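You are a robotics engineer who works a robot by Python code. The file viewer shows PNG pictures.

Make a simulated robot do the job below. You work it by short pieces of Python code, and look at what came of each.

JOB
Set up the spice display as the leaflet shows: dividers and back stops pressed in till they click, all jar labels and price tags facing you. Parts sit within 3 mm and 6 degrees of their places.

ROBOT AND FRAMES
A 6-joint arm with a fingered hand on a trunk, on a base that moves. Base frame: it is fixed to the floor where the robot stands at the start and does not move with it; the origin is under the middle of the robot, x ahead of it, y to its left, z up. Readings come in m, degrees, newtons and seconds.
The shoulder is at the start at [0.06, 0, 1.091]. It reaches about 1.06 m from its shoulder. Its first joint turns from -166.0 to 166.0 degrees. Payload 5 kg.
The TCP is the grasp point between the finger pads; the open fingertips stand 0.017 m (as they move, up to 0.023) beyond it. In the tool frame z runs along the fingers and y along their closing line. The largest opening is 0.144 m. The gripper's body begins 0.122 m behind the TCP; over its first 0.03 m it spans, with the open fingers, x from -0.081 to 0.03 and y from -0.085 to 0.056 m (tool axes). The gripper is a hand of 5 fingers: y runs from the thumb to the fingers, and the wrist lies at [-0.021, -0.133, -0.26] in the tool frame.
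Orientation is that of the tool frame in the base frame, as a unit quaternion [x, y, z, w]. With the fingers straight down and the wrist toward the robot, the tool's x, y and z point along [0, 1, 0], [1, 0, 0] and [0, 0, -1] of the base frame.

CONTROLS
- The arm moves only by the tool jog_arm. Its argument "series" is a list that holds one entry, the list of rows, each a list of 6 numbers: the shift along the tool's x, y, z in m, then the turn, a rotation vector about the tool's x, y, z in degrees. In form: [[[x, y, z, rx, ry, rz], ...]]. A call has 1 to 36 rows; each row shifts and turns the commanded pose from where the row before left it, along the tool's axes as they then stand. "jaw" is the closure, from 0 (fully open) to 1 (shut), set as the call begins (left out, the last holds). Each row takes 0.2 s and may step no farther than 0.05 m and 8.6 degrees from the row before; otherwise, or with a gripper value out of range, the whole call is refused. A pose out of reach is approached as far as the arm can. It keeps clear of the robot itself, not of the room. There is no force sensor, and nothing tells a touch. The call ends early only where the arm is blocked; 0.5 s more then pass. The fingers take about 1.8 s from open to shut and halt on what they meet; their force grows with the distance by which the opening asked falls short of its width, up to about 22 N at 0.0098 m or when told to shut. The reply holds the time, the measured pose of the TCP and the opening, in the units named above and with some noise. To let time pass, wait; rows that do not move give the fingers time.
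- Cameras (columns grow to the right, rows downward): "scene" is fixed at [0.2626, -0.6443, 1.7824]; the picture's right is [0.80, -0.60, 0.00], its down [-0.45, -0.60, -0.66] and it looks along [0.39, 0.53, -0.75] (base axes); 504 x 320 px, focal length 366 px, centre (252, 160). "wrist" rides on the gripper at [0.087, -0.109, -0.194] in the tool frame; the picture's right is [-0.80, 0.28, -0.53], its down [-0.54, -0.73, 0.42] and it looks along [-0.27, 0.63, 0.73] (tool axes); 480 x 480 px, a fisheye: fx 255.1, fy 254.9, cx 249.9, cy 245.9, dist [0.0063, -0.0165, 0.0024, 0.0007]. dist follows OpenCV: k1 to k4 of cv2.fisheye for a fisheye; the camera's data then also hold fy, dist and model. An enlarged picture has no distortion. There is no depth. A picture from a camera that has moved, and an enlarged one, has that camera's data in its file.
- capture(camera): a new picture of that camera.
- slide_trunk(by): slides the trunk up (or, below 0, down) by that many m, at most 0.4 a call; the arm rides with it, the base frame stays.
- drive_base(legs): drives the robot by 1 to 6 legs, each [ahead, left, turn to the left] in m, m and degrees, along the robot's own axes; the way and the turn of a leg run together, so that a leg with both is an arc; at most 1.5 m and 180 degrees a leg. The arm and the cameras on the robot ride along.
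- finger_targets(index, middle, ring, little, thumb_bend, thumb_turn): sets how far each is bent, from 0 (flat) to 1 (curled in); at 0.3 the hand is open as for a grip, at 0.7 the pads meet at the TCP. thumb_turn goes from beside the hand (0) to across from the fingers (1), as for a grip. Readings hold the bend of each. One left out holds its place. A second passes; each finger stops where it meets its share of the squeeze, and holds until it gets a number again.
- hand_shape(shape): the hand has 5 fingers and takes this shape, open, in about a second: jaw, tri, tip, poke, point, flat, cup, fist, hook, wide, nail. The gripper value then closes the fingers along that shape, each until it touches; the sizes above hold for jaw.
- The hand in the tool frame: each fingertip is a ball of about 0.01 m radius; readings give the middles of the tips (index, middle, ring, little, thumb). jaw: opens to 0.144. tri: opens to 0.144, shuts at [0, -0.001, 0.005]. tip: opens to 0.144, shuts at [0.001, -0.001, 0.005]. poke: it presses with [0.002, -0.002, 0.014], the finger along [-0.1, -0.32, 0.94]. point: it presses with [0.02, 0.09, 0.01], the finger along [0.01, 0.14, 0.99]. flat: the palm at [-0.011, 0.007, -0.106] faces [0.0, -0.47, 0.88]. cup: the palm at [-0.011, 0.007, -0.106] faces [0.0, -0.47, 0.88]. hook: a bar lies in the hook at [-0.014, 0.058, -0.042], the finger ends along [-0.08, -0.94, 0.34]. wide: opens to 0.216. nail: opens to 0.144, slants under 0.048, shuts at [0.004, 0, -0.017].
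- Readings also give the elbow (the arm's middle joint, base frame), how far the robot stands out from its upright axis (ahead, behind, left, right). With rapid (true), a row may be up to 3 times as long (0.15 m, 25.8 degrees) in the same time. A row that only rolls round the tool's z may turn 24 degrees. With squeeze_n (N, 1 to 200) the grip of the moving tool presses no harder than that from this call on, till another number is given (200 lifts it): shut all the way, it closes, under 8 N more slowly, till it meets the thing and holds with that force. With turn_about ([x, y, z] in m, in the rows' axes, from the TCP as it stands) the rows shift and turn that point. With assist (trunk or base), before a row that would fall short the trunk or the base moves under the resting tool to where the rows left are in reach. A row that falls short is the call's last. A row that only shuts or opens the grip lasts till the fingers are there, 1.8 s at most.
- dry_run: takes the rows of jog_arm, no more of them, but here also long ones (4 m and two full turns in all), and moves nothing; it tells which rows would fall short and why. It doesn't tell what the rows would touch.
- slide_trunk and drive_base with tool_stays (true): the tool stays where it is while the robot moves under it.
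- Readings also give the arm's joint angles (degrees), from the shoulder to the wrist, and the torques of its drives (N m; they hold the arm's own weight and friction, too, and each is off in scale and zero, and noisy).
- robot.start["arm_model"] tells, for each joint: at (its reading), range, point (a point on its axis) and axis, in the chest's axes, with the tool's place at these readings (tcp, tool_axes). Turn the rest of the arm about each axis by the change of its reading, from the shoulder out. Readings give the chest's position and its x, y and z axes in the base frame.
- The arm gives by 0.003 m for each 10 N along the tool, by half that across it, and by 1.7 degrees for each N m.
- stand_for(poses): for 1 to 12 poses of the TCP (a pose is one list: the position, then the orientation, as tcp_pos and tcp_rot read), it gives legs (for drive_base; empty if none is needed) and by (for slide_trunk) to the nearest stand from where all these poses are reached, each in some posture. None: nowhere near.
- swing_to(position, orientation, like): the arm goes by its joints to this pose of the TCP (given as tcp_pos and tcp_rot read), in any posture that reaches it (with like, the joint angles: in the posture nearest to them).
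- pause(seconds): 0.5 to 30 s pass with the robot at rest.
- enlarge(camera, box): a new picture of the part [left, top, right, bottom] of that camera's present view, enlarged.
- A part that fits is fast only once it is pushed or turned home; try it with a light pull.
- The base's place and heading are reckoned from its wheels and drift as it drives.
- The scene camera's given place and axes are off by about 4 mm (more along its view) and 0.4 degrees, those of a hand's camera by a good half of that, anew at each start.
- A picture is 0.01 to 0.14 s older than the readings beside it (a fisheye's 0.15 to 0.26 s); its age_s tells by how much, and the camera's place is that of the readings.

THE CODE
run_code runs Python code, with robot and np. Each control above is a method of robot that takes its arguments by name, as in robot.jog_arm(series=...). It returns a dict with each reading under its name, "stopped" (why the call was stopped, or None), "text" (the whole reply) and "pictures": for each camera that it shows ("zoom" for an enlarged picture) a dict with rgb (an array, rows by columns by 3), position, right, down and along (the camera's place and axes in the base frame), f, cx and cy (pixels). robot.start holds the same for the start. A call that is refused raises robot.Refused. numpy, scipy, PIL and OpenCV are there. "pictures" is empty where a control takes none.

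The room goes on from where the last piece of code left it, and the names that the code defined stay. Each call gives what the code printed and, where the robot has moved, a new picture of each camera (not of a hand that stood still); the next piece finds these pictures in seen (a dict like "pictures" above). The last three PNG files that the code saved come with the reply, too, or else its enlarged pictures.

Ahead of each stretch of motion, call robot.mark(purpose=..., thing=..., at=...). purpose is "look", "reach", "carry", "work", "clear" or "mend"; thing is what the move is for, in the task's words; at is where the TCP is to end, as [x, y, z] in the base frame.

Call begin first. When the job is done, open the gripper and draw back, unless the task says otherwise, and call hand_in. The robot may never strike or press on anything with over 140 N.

Request:
begin()

```text
The code runs in /workdir/runs/start0.
t: 0.0
tcp_pos: [0.394, -0.2289, 1.0863]
tcp_rot: [0.707, 0.707, 0.0, 0.0]
width: 0.1438
shape: jaw
bend: [0.3, 0.3, 0.3, 0.3, 0.3, 0.97]
fingertips: [[0.0091, 0.0808, 0.0051], [-0.0169, 0.0813, 0.0061], [-0.0382, 0.0831, -0.0006], [-0.0608, 0.0801, -0.0258], [0.0, -0.0827, 0.0026]]
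joint angles: [51.5, -19.5, 0.0, 127.6, 19.6, 61.8, -85.7]
joint torques: [0.1, -9.25, 0.51, -17.25, 1.81, -0.21, -0.07]
elbow: [0.0082, 0.0611, 1.4377]
trunk travel left (down, up): [-0.5, 0.09]
robot x, y, heading: [0.0013, -0.0028, -0.0]
stands out: [0.501, 0.319, 0.319, 0.319]
chest position: [-0.0003, -0.0013, 1.0909]
chest axes: [[1.0, 0.0, -0.0001], [0.0, 1.0, 0.0], [0.0001, 0.0, 1.0]]
at 0 s; pictures: scene, wrist
```

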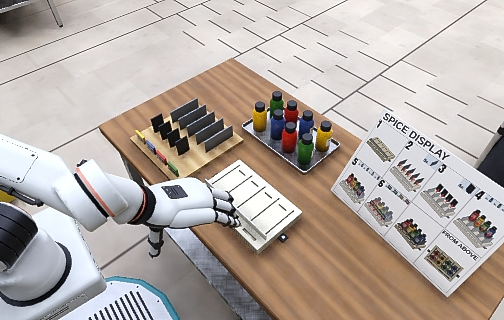

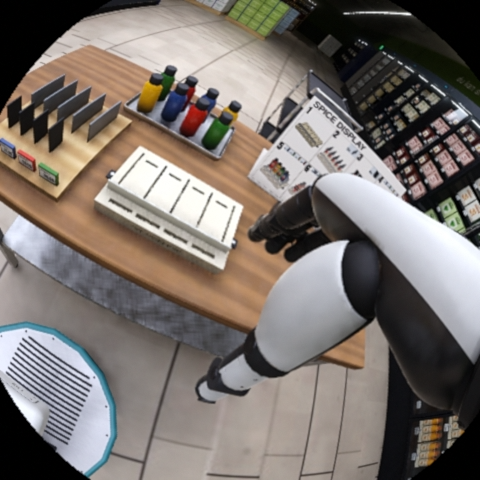

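```python
from PIL import Image
import json
def save(p,name):
    Image.fromarray(p['rgb']).save(name)
r=robot.enlarge(camera='scene',box=[325,100,504,300])
p=r['pictures']['zoom']; print(p['rgb'].shape,{k:v for k,v in p.items() if k!='rgb'}); save(p,'leaf.png')
print(r['text'])
print({k:v for k,v in robot.start.items() if k not in('pictures','text')})
print({c:{k:v for k,v in q.items() if k!='rgb'} for c,q in robot.start['pictures'].items()})
```

```text
(320, 504, 3) {'position': array([ 0.2626, -0.6443,  1.7824]), 'right': array([ 0.8032, -0.5957,  0.    ]), 'down': array([-0.4467, -0.6022, -0.6617]), 'along': array([ 0.3942,  0.5315, -0.7498]), 'f': 586.1, 'cx': 100.8, 'cy': 96.0, 'age_s': 0.107}
1.60 times; it has an f, cx and cy of its own
{'stopped': None, 't': 0.0, 'tcp_pos': [0.394, -0.2289, 1.0863], 'tcp_rot': [0.707, 0.707, 0.0, 0.0], 'width': 0.1438, 'shape': 'jaw', 'bend': [0.3, 0.3, 0.3, 0.3, 0.3, 0.97], 'fingertips': [[0.0091, 0.0808, 0.0051], [-0.0169, 0.0813, 0.0061], [-0.0382, 0.0831, -0.0006], [-0.0608, 0.0801, -0.0258], [0.0, -0.0827, 0.0026]], 'joint angles': [51.5, -19.5, 0.0, 127.6, 19.6, 61.8, -85.7], 'joint torques': [0.1, -9.25, 0.51, -17.25, 1.81, -0.21, -0.07], 'elbow': [0.0082, 0.0611, 1.4377], 'trunk travel left (down, up)': [-0.5, 0.09], 'robot x, y, heading': [0.0013, -0.0028, -0.0], 'stands out': [0.501, 0.319, 0.319, 0.319], 'chest position': [-0.0003, -0.0013, 1.0909], 'chest axes': [[1.0, 0.0, -0.0001], [0.0, 1.0, 0.0], [0.0001, 0.0, 1.0]], 'arm_model': {'at': [51.53, -19.48, 0.0, 127.61, 19.58, 61.82, -85.72], 'range': [[-164.0, 164.0], [-84.0, 118.0], [0.0, 0.0], [2.0, 147.0], [-164.0, 164.0], [-164.0, 164.0], [-172.0, 172.0]], 'point': [[0.0599, 0.0, -0.1714], [0.0599, 0.0, 0.0002], [0.0379, 0.0277, 0.1003], [0.0094, 0.0635, 0.3468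], [0.0946, -0.0437, 0.3431], [0.2596, -0.2513, 0.2563], [0.3017, -0.2513, 0.2004]], 'axis': [[0.0001, 0.0, -1.0], [0.7829, 0.6221, 0.0001], [0.0, 0.0, 0.0], [0.7829, 0.6221, 0.0001], [0.5912, -0.7441, -0.3111], [0.9906, 0.0647, 0.1203], [0.6018, 0.0, -0.7986]], 'slides': [False, False, False, False, False, False, False], 'tcp': [0.3929, -0.23, -0.0039], 'tool_axes': [[0.0, 1.0, 0.0], [1.0, 0.0, 0.0], [0.0, 0.0, -1.0]]}}
{'scene': {'position': array([ 0.2626, -0.6443,  1.7824]), 'right': array([ 0.8032, -0.5957,  0.    ]), 'down': array([-0.4467, -0.6022, -0.6617]), 'along': array([ 0.3942,  0.5315, -0.7498]), 'f': 366.3, 'cx': 252.0, 'cy': 160.0, 'age_s': 0.107}, 'wrist': {'position': array([ 0.2856, -0.1434,  1.2809]), 'right': array([ 0.2862, -0.7962,  0.5331]), 'down': array([-0.7257, -0.5433, -0.422 ]), 'along': array([ 0.6256, -0.2661, -0.7334]), 'f': 255.1, 'cx': 249.9, 'cy': 245.9, 'fy': 254.9, 'dist': array([ 0.0063, -0.0165,  0.0024,  0.0007]), 'model': 'fisheye', 'age_s': 0.163}}
at 0 s; pictures: leaf.png
```

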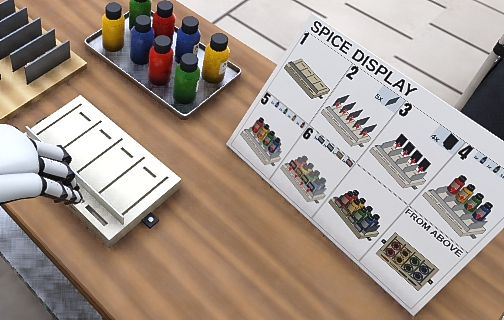

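```python
import cv2
def zoom(cam,box,name=None,scale=2):
    r=robot.enlarge(camera=cam,box=list(box)); p=r['pictures']['zoom']
    if name:
        im=Image.fromarray(p['rgb']); im=im.resize((im.width*scale,im.height*scale),Image.LANCZOS); im.save(name)
    return p
a=zoom('scene',[355,110,439,163],'a.png')
b=zoom('scene',[390,140,474,193],'b.png')
c=zoom('scene',[420,165,504,245],'c.png')
```

```text
at 0 s; pictures: a.png, b.png, c.png
```

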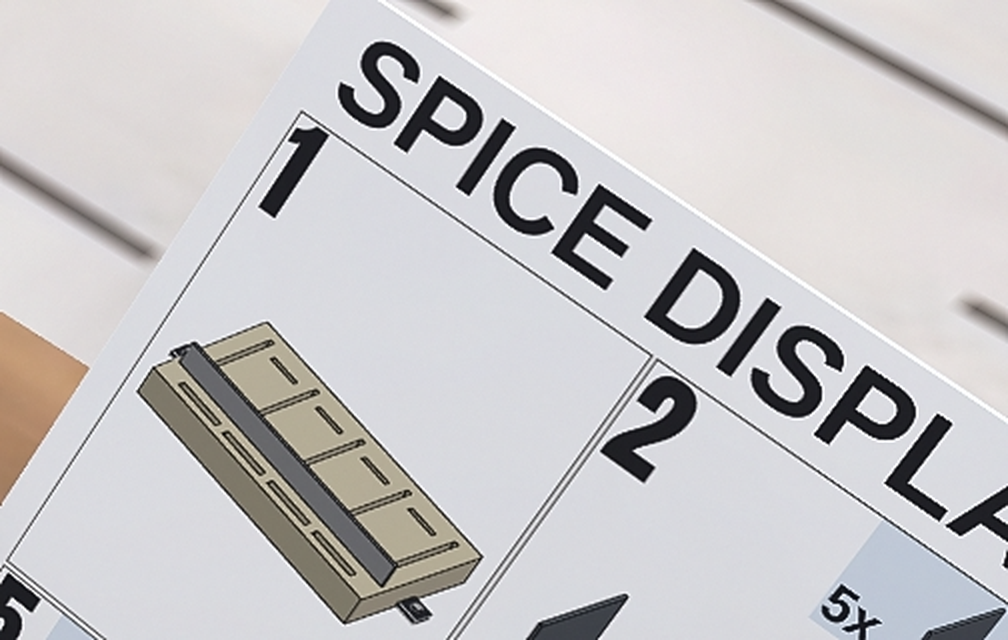

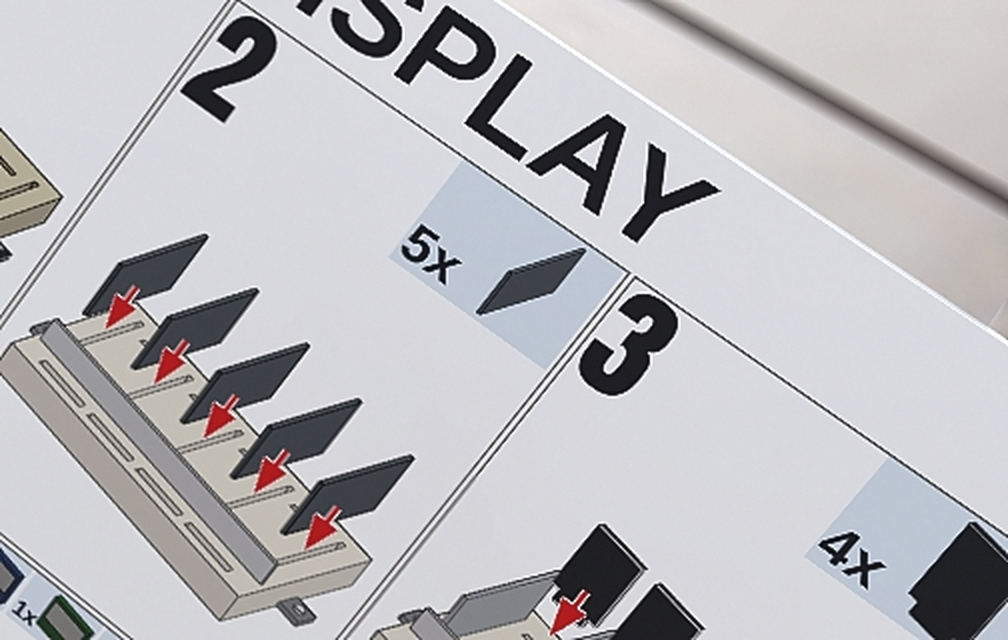

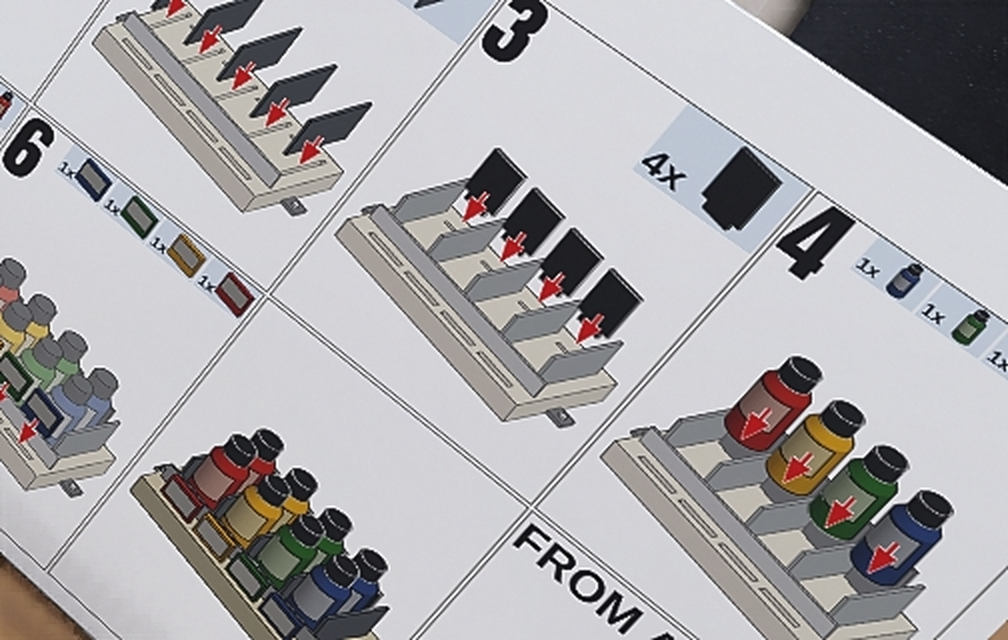

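```python
a=zoom('scene',[328,155,412,208],'a.png')
b=zoom('scene',[355,183,439,246],'b.png')
c=zoom('scene',[405,230,489,290],'c.png')
```

```text
at 0 s; pictures: a.png, b.png, c.png
```

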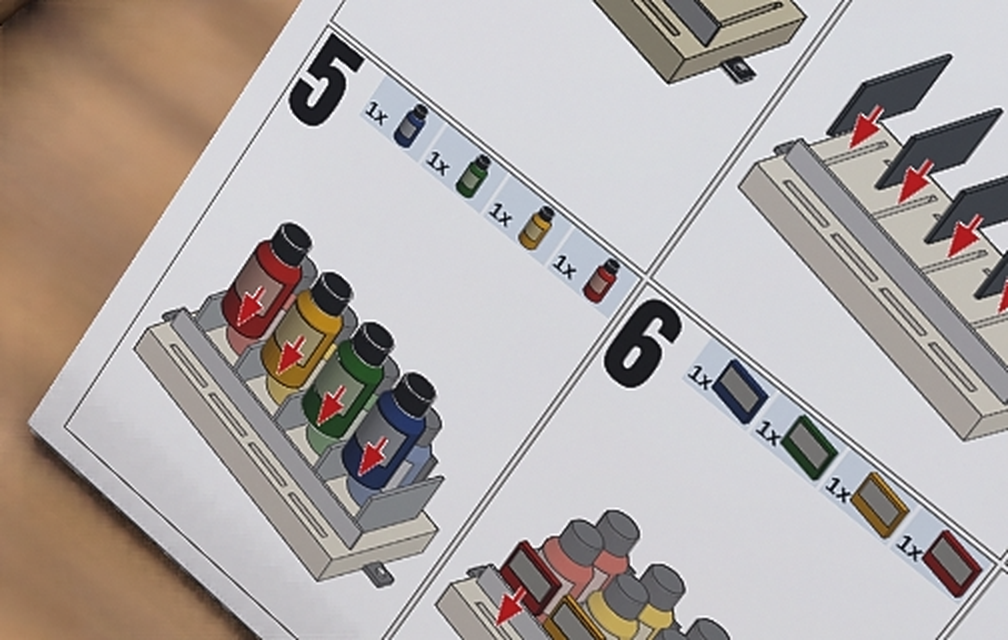

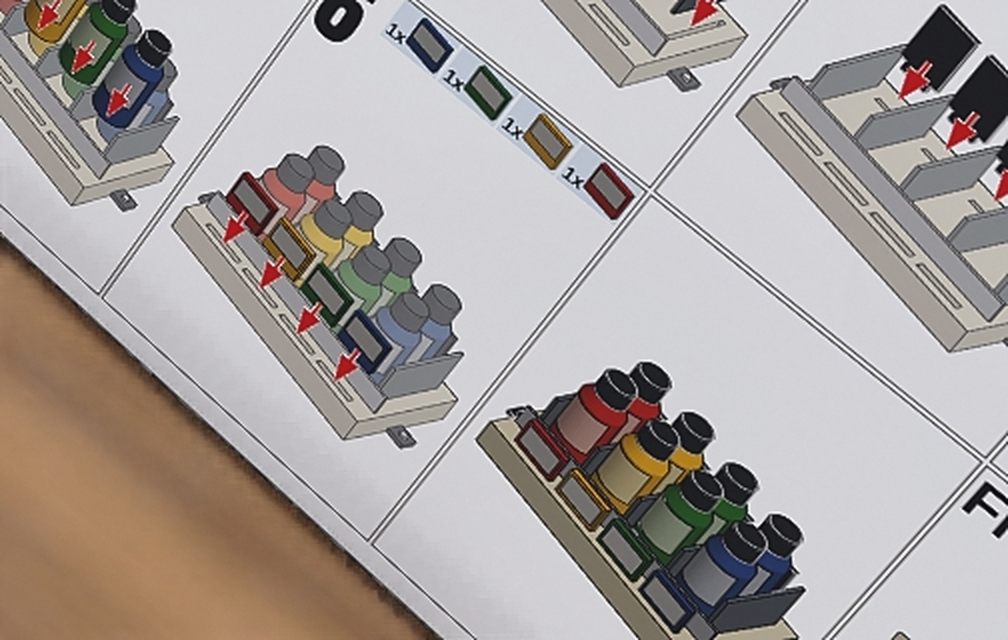

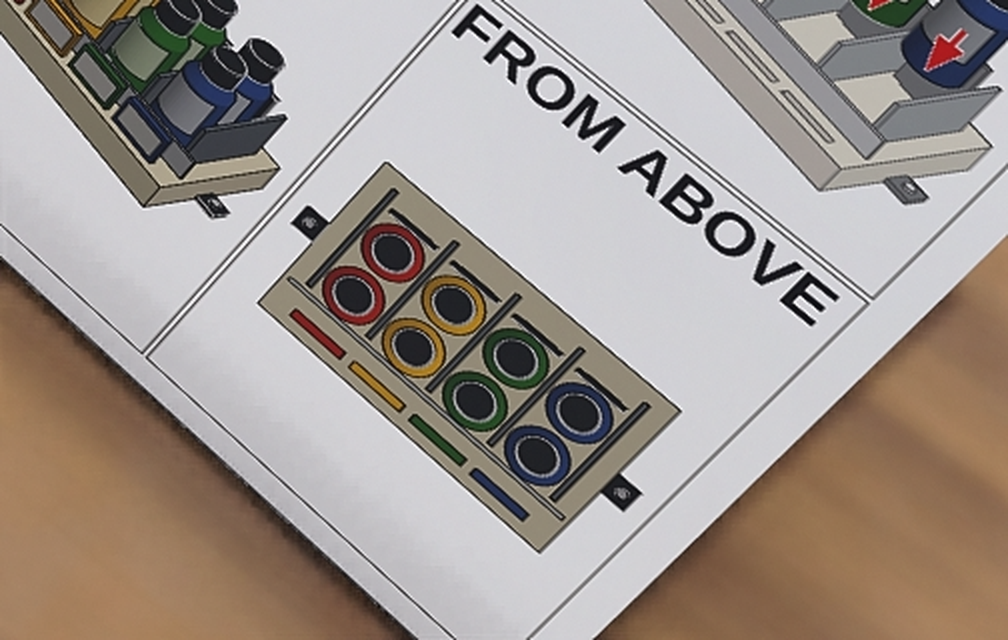

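```python
a=zoom('scene',[125,90,250,185],'a.png')
b=zoom('scene',[235,85,345,178],'b.png')
c=zoom('scene',[195,155,315,258],'c.png')
```

```text
at 0 s; pictures: a.png, b.png, c.png
```

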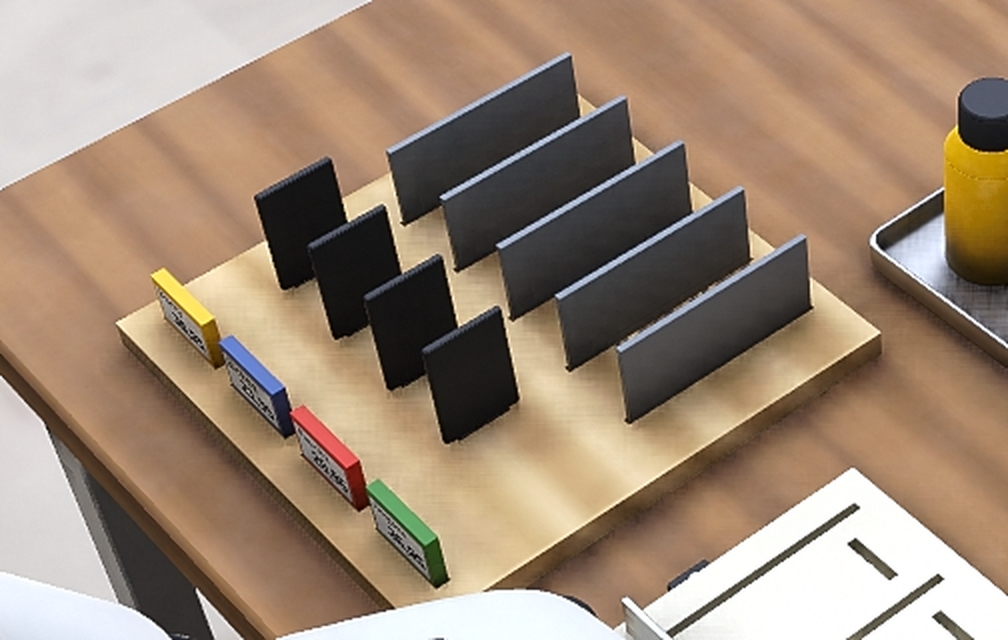

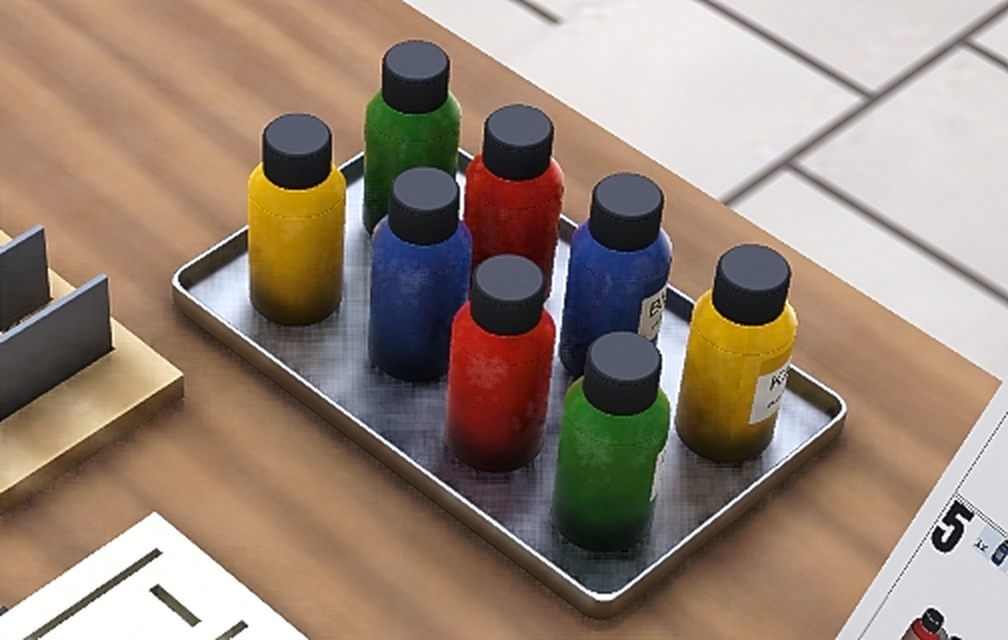

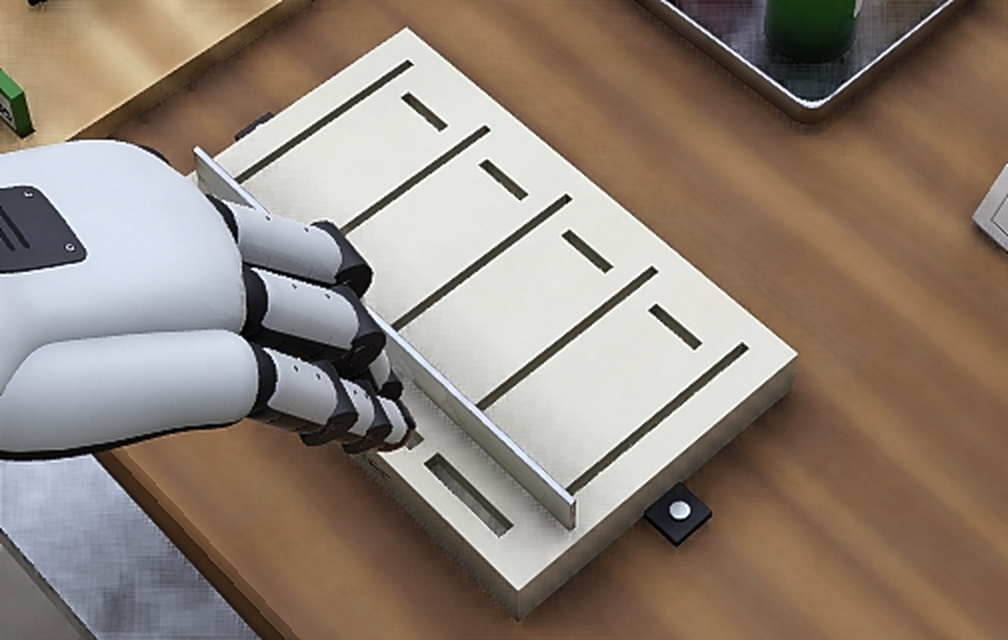

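```python
def zoom(cam,box,name=None,scale=2):
    r=robot.enlarge(camera=cam,box=list(box)); p=r['pictures']['zoom']
    if name:
        im=Image.fromarray(p['rgb']); im=im.resize((im.width*scale,im.height*scale),Image.LANCZOS); im.save(name)
    return p
def info(p): return {k:v for k,v in p.items() if k!='rgb'}
Z={}
Z['w0_board']=zoom('wrist',[0,65,135,200],'a.png')
Z['w0_jars']=zoom('wrist',[120,50,250,180],'b.png')
Z['w0_base']=zoom('wrist',[90,130,250,290],'c.png')
for k in Z: print(k,Z[k]['rgb'].shape,info(Z[k]))
```

```text
w0_board (480, 480, 3) {'position': array([ 0.2856, -0.1434,  1.2809]), 'right': array([ 0.2862, -0.7962,  0.5331]), 'down': array([-0.7257, -0.5433, -0.422 ]), 'along': array([ 0.6256, -0.2661, -0.7334]), 'f': 246.3, 'cx': 528.0, 'cy': 528.0, 'age_s': 0.163}
w0_jars (480, 480, 3) {'position': array([ 0.2856, -0.1434,  1.2809]), 'right': array([ 0.2862, -0.7962,  0.5331]), 'down': array([-0.7257, -0.5433, -0.422 ]), 'along': array([ 0.6256, -0.2661, -0.7334]), 'f': 568.3, 'cx': 448.5, 'cy': 630.1, 'age_s': 0.163}
w0_base (480, 480, 3) {'position': array([ 0.2856, -0.1434,  1.2809]), 'right': array([ 0.2862, -0.7962,  0.5331]), 'down': array([-0.7257, -0.5433, -0.422 ]), 'along': array([ 0.6256, -0.2661, -0.7334]), 'f': 604.6, 'cx': 479.5, 'cy': 352.6, 'age_s': 0.163}
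at 0 s; pictures: a.png, b.png, c.png
```

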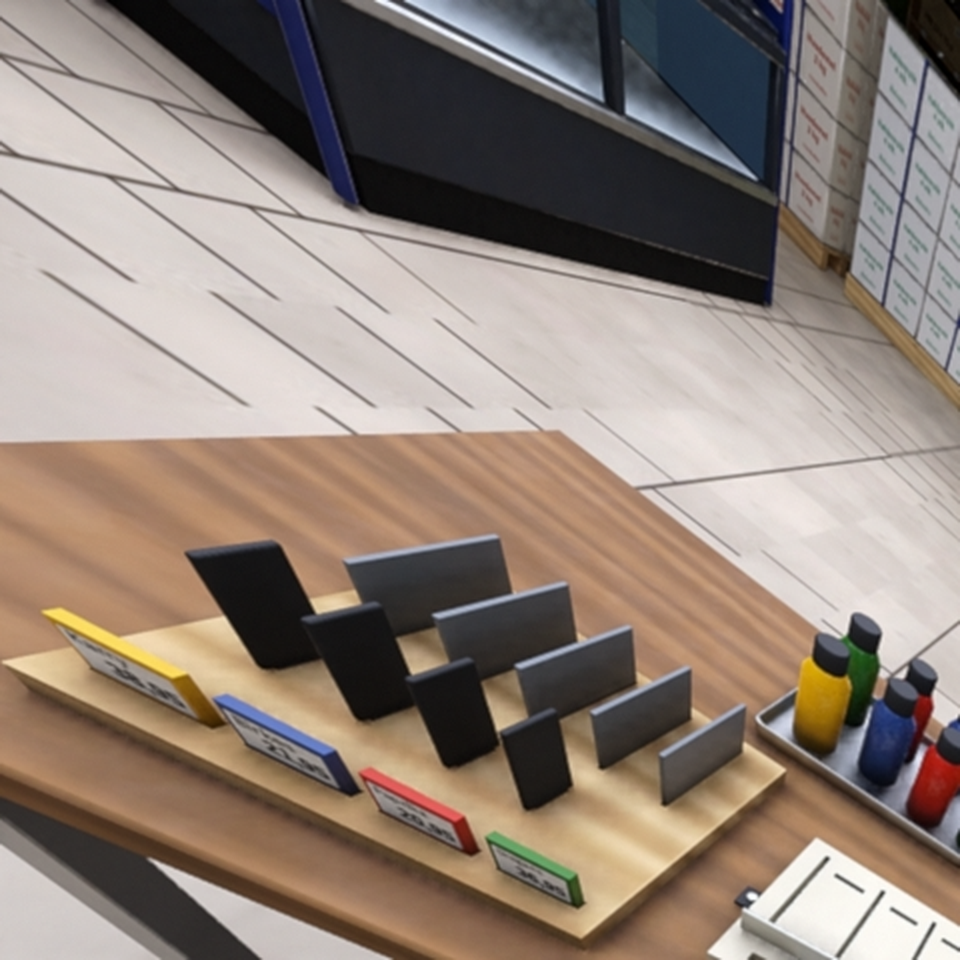

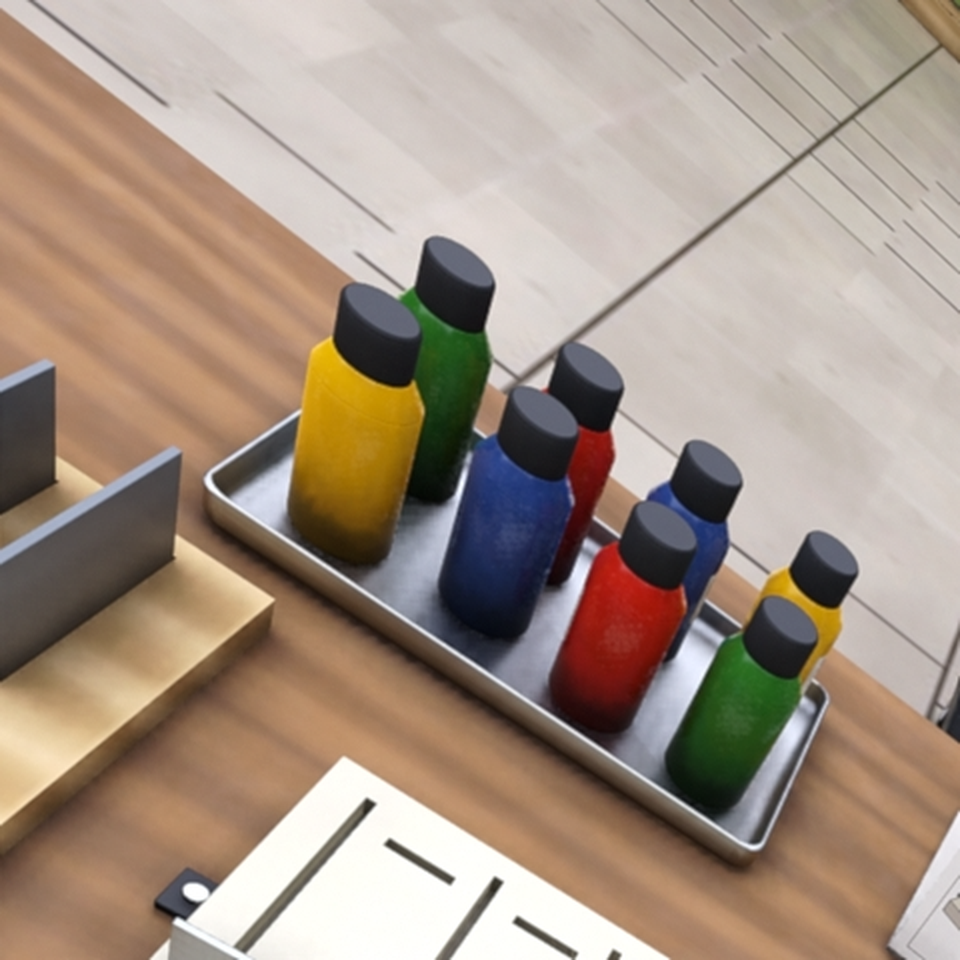

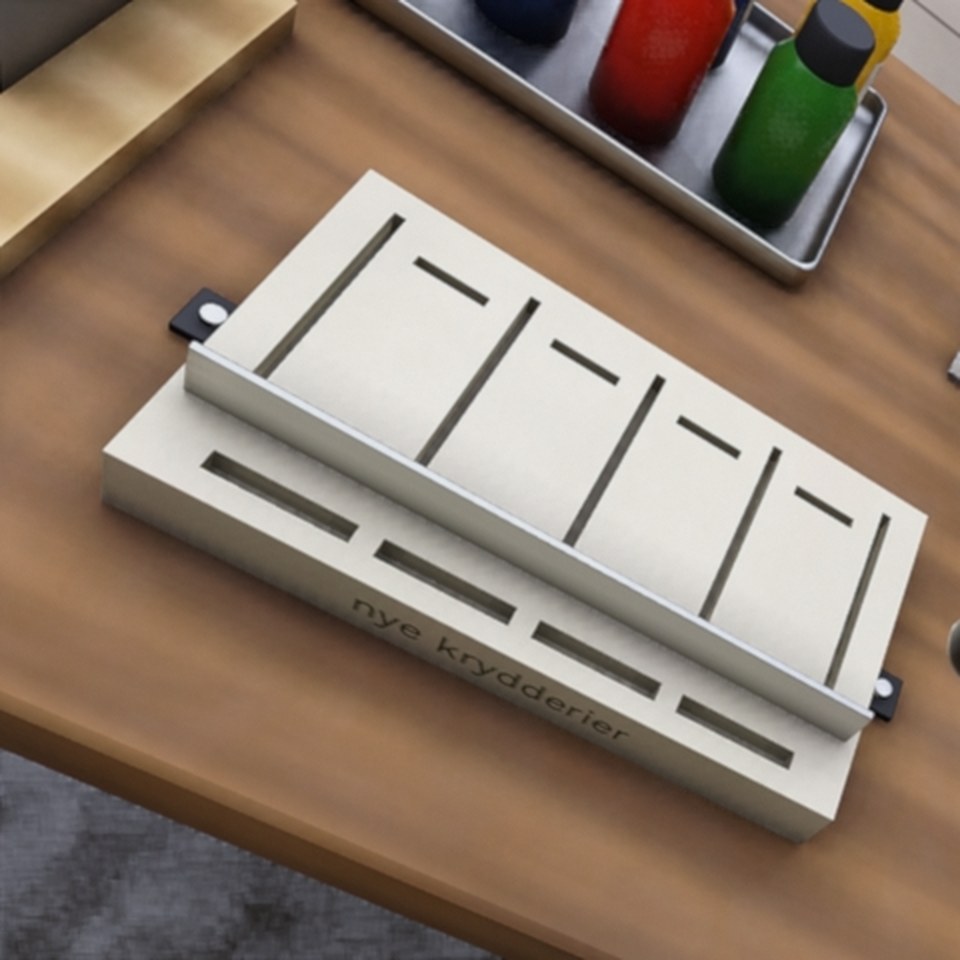

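```python
np.set_printoptions(precision=4,suppress=True,linewidth=160)
Z['s0_board']=zoom('scene',[125,90,250,185])
Z['s0_jars']=zoom('scene',[235,85,345,178])
Z['s0_base']=zoom('scene',[195,155,315,258])
def ray(p,u,v,s=2):
    u=u/s; v=v/s
    d=p['along']+p['right']*(u-p['cx'])/p['f']+p['down']*(v-p['cy'])/p['f']
    return np.array(p['position']),d/np.linalg.norm(d)
def tri(*rays):
    A=np.zeros((3,3));b=np.zeros(3)
    for o,d in rays:
        M=np.eye(3)-np.outer(d,d);A+=M;b+=M@o
    x=np.linalg.solve(A,b)
    return x,[round(float(np.linalg.norm(np.cross(x-o,d))),4) for o,d in rays]
def onz(r,z):
    o,d=r; return o+d*(z-o[2])/d[2]
S=Z['s0_base'];W=Z['w0_base']
for n,s,w in [('BL',(407,27),(371,169)),('BR',(798,353),(928,517)),('FR',(519,591),(834,820)),('FRb',(519,620),(800,843)),('screwR',(680,510),(884,688)),('railR',(574,500),(872,714)),('railL',(197,149),(193,344)),
  ('s1',(409,63),(399,217)),('s5',(744,346),(886,517))]:
    print(n,tri(ray(S,*s),ray(W,*w)))
S=Z['s0_board'];W=Z['w0_board']
for n,s,w in [('bFL',(116,323),(2,663)),('bBR',(881,332),(786,771)),('d5 top back',(805,236),(744,707)),('d5 top front',(618,347),(659,756)),('d5 bot front',(629,421),(665,803)),('d1 tb',(569,54),(498,536)),('d1 tf',(389,151),(345,560)),
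 ('b4 tf',(424,349),(501,731)),('b4 tb',(499,308),(555,710)),('b1 tf',(256,195),(187,552)),('b1 tb',(329,158),(274,541)),('ty l',(157,272),(52,610)),('tg r',(432,540),(573,878))]:
    print(n,tri(ray(S,*s),ray(W,*w)))
S=Z['s0_jars'];W=Z['w0_jars']
for n,s,w in [('Y1',(297,135),(381,310)),('B1',(425,190),(544,413)),('R1',(509,279),(664,527)),('G1',(625,356),(789,622)),('G2',(416,60),(459,262)),('R2',(520,126),(591,366)),('B2',(628,195),(714,464)),('Y2',(754,267),(832,554))]:
    print(n,tri(ray(S,*s),ray(W,*w)))
```

```text
BL (array([0.7256, 0.0529, 0.8409]), [0.0015, 0.0015])
BR (array([ 0.7474, -0.2439,  0.8527]), [0.0018, 0.0018])
FR (array([ 0.5614, -0.2643,  0.8525]), [0.003, 0.003])
FRb (array([ 0.5624, -0.2632,  0.8209]), [0.0035, 0.0035])
screwR (array([ 0.6555, -0.2667,  0.8294]), [0.0026, 0.0026])
railR (array([ 0.6008, -0.2535,  0.8773]), [0.0025, 0.0025])
railL (array([0.5805, 0.0351, 0.8583]), [0.0008, 0.0008])
s1 (array([0.711 , 0.0303, 0.8413]), [0.0012, 0.0012])
s5 (array([ 0.7298, -0.2246,  0.8517]), [0.0015, 0.0015])
bFL (array([0.4682, 0.4126, 0.8139]), [0.0092, 0.0092])
bBR (array([0.8028, 0.1376, 0.8243]), [0.002, 0.002])
d5 top back (array([0.7817, 0.1772, 0.8789]), [0.003, 0.003])
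d5 top front (array([0.6609, 0.1718, 0.8721]), [0.0029, 0.0029])
d5 bot front (array([0.6594, 0.1675, 0.8217]), [0.0037, 0.0037])
d1 tb (array([0.7547, 0.3814, 0.8858]), [0.0068, 0.0068])
d1 tf (array([0.6333, 0.3747, 0.8812]), [0.0078, 0.0078])
b4 tf (array([0.5751, 0.2195, 0.8864]), [0.005, 0.005])
b4 tb (array([0.6185, 0.218 , 0.8911]), [0.005, 0.005])
b1 tf (array([0.5513, 0.366 , 0.8985]), [0.0082, 0.0082])
b1 tb (array([0.5968, 0.3699, 0.8985]), [0.0082, 0.0082])
ty l (array([0.4929, 0.3873, 0.8585]), [0.0089, 0.0089])
tg r (array([0.5313, 0.1441, 0.8331]), [0.0009, 0.0009])
Y1 (array([0.8878, 0.1539, 0.9378]), [0.0042, 0.0042])
B1 (array([0.9131, 0.0794, 0.9383]), [0.0031, 0.0031])
R1 (array([0.9041, 0.0032, 0.9382]), [0.0022, 0.0022])
G1 (array([ 0.9116, -0.0726,  0.9397]), [0.0008, 0.0008])
G2 (array([0.9755, 0.164 , 0.9382]), [0.0037, 0.0037])
R2 (array([0.9843, 0.0889, 0.9384]), [0.0032, 0.0032])
B2 (array([0.9906, 0.0126, 0.9401]), [0.0019, 0.0019])
Y2 (array([ 1.0032, -0.0648,  0.9405]), [0.001, 0.001])
at 0 s; pictures: 015_zoom.png, 016_zoom.png, 017_zoom.png
```

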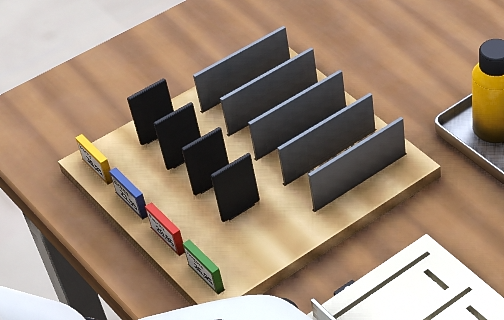

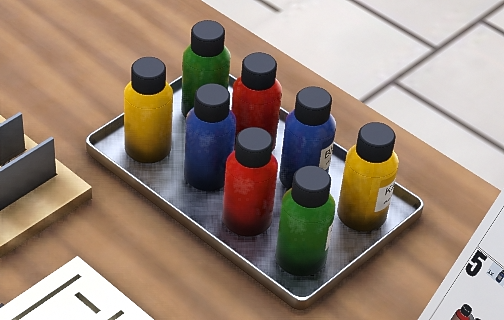

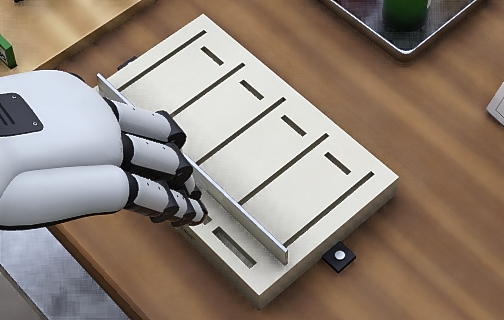

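```python
r=robot.capture(camera='wrist'); print(r.keys()); print(r['text'])
for i in range(4):
    r=robot.capture(camera='wrist'); p=r['pictures']['wrist']; print(p['position'],p['along'],p['right'],r.get('tcp_pos'))
Z['s0_tab']=zoom('scene',[90,120,330,320],'a.png')
Z['w0_tab']=zoom('wrist',[0,190,260,450],'b.png')
print(info(Z['s0_tab']),info(Z['w0_tab']))
print([m for m in dir(robot) if not m.startswith('_')])
```

```text
dict_keys(['stopped', 'text', 'taken', 'pictures'])
taken
[ 0.2856 -0.1434  1.2809] [ 0.6256 -0.2661 -0.7334] [ 0.2862 -0.7962  0.5331] None
[ 0.2856 -0.1434  1.2809] [ 0.6256 -0.2661 -0.7334] [ 0.2862 -0.7962  0.5331] None
[ 0.2856 -0.1434  1.2809] [ 0.6256 -0.2661 -0.7334] [ 0.2862 -0.7962  0.5331] None
[ 0.2856 -0.1434  1.2809] [ 0.6256 -0.2661 -0.7334] [ 0.2862 -0.7962  0.5331] None
{'position': array([ 0.2626, -0.6443,  1.7824]), 'right': array([ 0.8032, -0.5957,  0.    ]), 'down': array([-0.4467, -0.6022, -0.6617]), 'along': array([ 0.3942,  0.5315, -0.7498]), 'f': 586.1, 'cx': 319.2, 'cy': 64.0, 'age_s': 0.107} {'position': array([ 0.2856, -0.1434,  1.2809]), 'right': array([ 0.2862, -0.7962,  0.5331]), 'down': array([-0.7257, -0.5433, -0.422 ]), 'along': array([ 0.6256, -0.2661, -0.7334]), 'f': 192.5, 'cx': 412.6, 'cy': 66.9, 'age_s': 0.163}
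['Refused', 'start']
at 0 s; pictures: a.png, b.png
```

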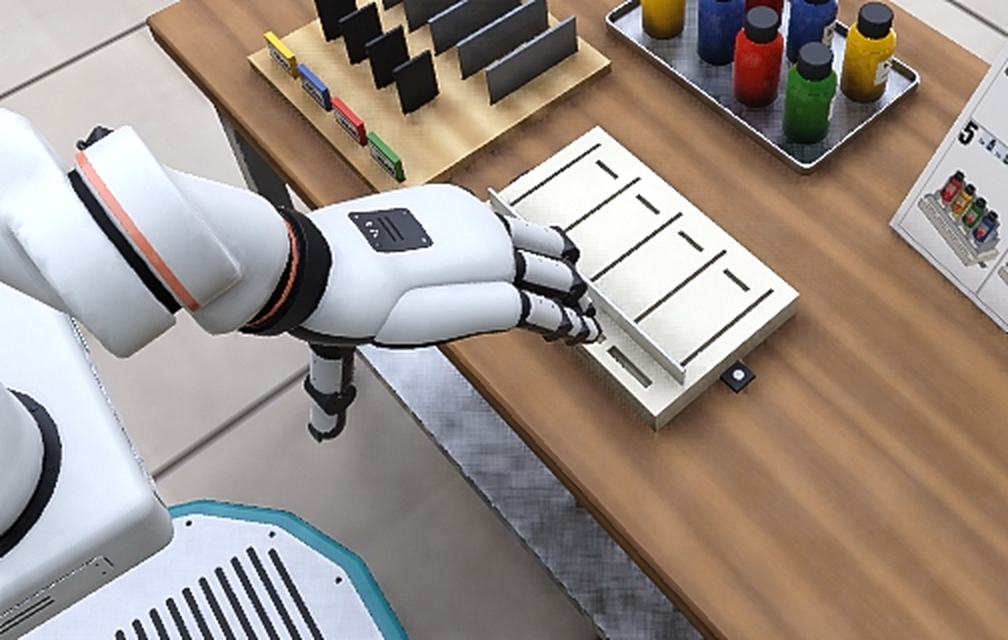

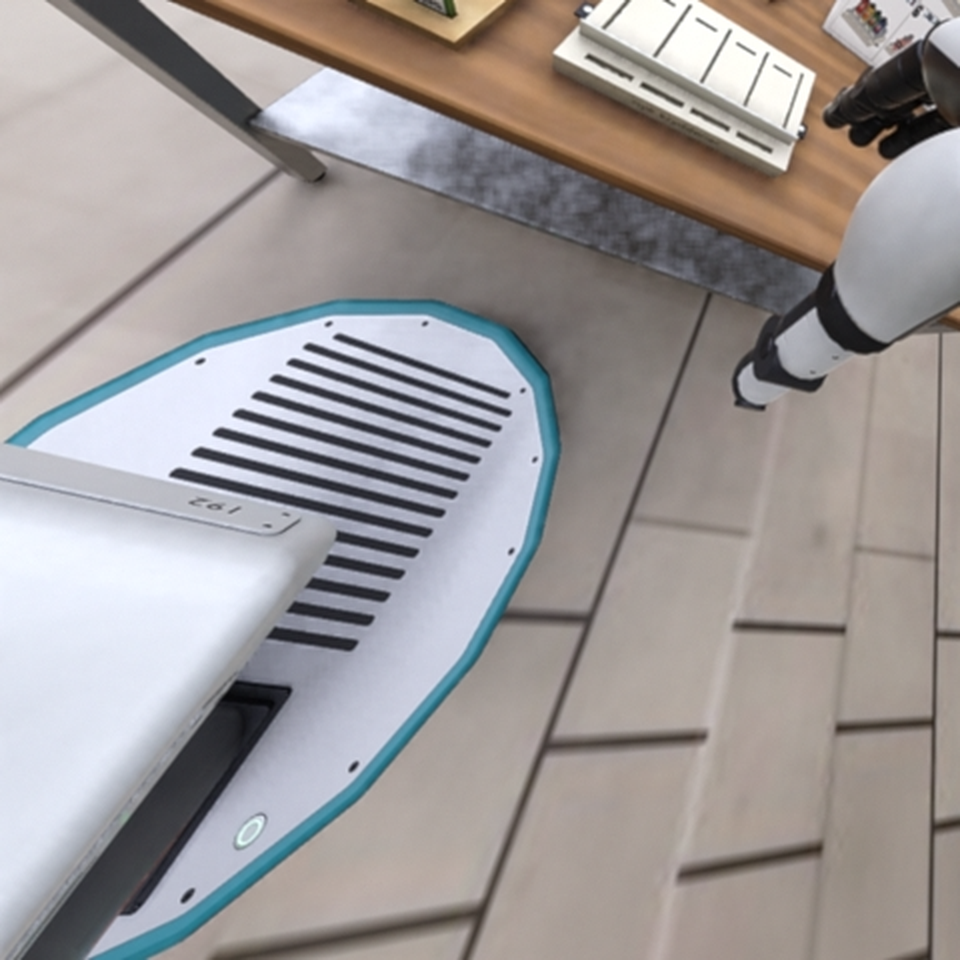

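```python
from scipy.spatial.transform import Rotation as Rot
from scipy.optimize import least_squares
def plane(p,a,b):
    o,d1=ray(p,*a);_,d2=ray(p,*b);n=np.cross(d1,d2);return o,n/np.linalg.norm(n)
def rayplane(r,pl):
    o,d=r;po,n=pl;return o+d*((po-o)@n)/(d@n)
S=Z['s0_tab'];W=Z['w0_tab']
pl=plane(W,(250,122),(780,312))
print('shelf',rayplane(ray(S,358,352),pl),rayplane(ray(S,620,638),pl))
print('leg foot',onz(ray(W,312,181),0))
print('table edge',onz(ray(S,148,18),0.82),onz(ray(S,722,636),0.82))
print('robot base',tri(ray(S,250,548),ray(W,338,337)),tri(ray(S,338,580),ray(W,523,390)))
AM=robot.start['arm_model']
J=[0,1,3,4,5,6]
Q0=np.array(AM['at'])[J];PT=np.array(AM['point'])[J];AX=np.array(AM['axis'])[J];RG=np.array(AM['range'])[J]
AX=AX/np.linalg.norm(AX,axis=1)[:,None]
T0=np.eye(4);T0[:3,:3]=np.array(AM['tool_axes']).T;T0[:3,3]=AM['tcp']
def fk(q,chest=(0,0,1.091),full=False):
    T=np.eye(4);T[:3,3]=chest;pts=[];axs=[]
    for i in range(6):
        pts.append(T[:3,:3]@PT[i]+T[:3,3]);axs.append(T[:3,:3]@AX[i])
        R=Rot.from_rotvec(AX[i]*np.radians(q[i]-Q0[i])).as_matrix()
        M=np.eye(4);M[:3,:3]=R;M[:3,3]=PT[i]-R@PT[i];T=T@M
    T=T@T0
    return (T,np.array(pts),np.array(axs)) if full else T
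R0=np.array([[0,1,0],[1,0,0],[0,0,-1.]]).T
def Ryaw(psi): return Rot.from_euler('z',psi,degrees=True).as_matrix()@R0
def ik(p,R,q0,chest):
    def f(q):
        T=fk(q,chest);return np.r_[T[:3,3]-p,0.3*Rot.from_matrix(T[:3,:3]@R.T).as_rotvec()]
    s=least_squares(f,np.clip(q0,RG[:,0]+.01,RG[:,1]-.01),bounds=(RG[:,0],RG[:,1]),x_scale=30)
    return s.x,np.linalg.norm(s.fun)
T,pts,axs=fk(Q0,full=True);print(T,pts,axs)
print((pts-T[:3,3])@T[:3,:3], axs@T[:3,:3])
```

```text
shelf [ 0.6507  1.2142 -1.1313] [ 2.2411  2.3022 -9.1825]
leg foot [0.4184 0.4806 0.    ]
table edge [0.4027 0.5273 0.82  ] [ 0.502  -0.4326  0.82  ]
robot base (array([0.2134, 0.1338, 0.2861]), [0.0007, 0.0007]) (array([ 0.2658, -0.1469,  0.6823]), [0.0146, 0.0146])
[[ 0.      1.      0.      0.3929]
 [ 1.      0.      0.     -0.23  ]
 [ 0.      0.     -1.      1.0871]
 [ 0.      0.      0.      1.    ]] [[ 0.0599  0.      0.9196]
 [ 0.0599  0.      1.0912]
 [ 0.0094  0.0635  1.4378]
 [ 0.0946 -0.0437  1.4341]
 [ 0.2596 -0.2513  1.3473]
 [ 0.3017 -0.2513  1.2914]] [[ 0.0001  0.     -1.    ]
 [ 0.7829  0.6221  0.0001]
 [ 0.7829  0.6221  0.0001]
 [ 0.5912 -0.7441 -0.3111]
 [ 0.9906  0.0647  0.1203]
 [ 0.6018  0.     -0.7986]]
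[[ 0.23   -0.333   0.1675]
 [ 0.23   -0.333  -0.0041]
 [ 0.2935 -0.3835 -0.3507]
 [ 0.1863 -0.2983 -0.347 ]
 [-0.0213 -0.1333 -0.2602]
 [-0.0213 -0.0912 -0.2043]] [[ 0.      0.0001  1.    ]
 [ 0.6221  0.7829 -0.0001]
 [ 0.6221  0.7829 -0.0001]
 [-0.7441  0.5912  0.3111]
 [ 0.0647  0.9906 -0.1203]
 [ 0.      0.6018  0.7986]]
at 0 s; pictures: none, as the robot has not moved
```

```python
import time
def mosaic(l,t,nx,ny):
    big=np.zeros((318*ny,504*nx,3),np.uint8)
    for j in range(ny):
        for i in range(nx):
            p=robot.enlarge(camera='scene',box=[l+84*i,t+53*j,l+84*(i+1),t+53*(j+1)])['pictures']['zoom']
            if i==0 and j==0: P=dict(p);P['cy']=p['cy']-1
            big[318*j:318*(j+1),504*i:504*(i+1)]=p['rgb'][1:319]
    P['rgb']=big;return P
t=time.time()
M0=mosaic(120,88,3,4)
print(time.time()-t,info(M0))
def crop(p,box,name=None,s=2):
    l,t,r,b=box
    q=dict(p);q['rgb']=p['rgb'][t:b,l:r];q['cx']=p['cx']-l;q['cy']=p['cy']-t
    if name:
        im=Image.fromarray(q['rgb']);im.resize((im.width*s,im.height*s),Image.LANCZOS).save(name)
    return q
C1=crop(M0,(520,410,1120,1010),'a.png')
C2=crop(M0,(40,30,740,600),'b.png')
```

```text
4.113548755645752 {'position': array([ 0.2626, -0.6443,  1.7824]), 'right': array([ 0.8032, -0.5957,  0.    ]), 'down': array([-0.4467, -0.6022, -0.6617]), 'along': array([ 0.3942,  0.5315, -0.7498]), 'f': 2197.9, 'cx': 792.0, 'cy': 432.0, 'age_s': 0.107}
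at 0 s; pictures: a.png, b.png
```

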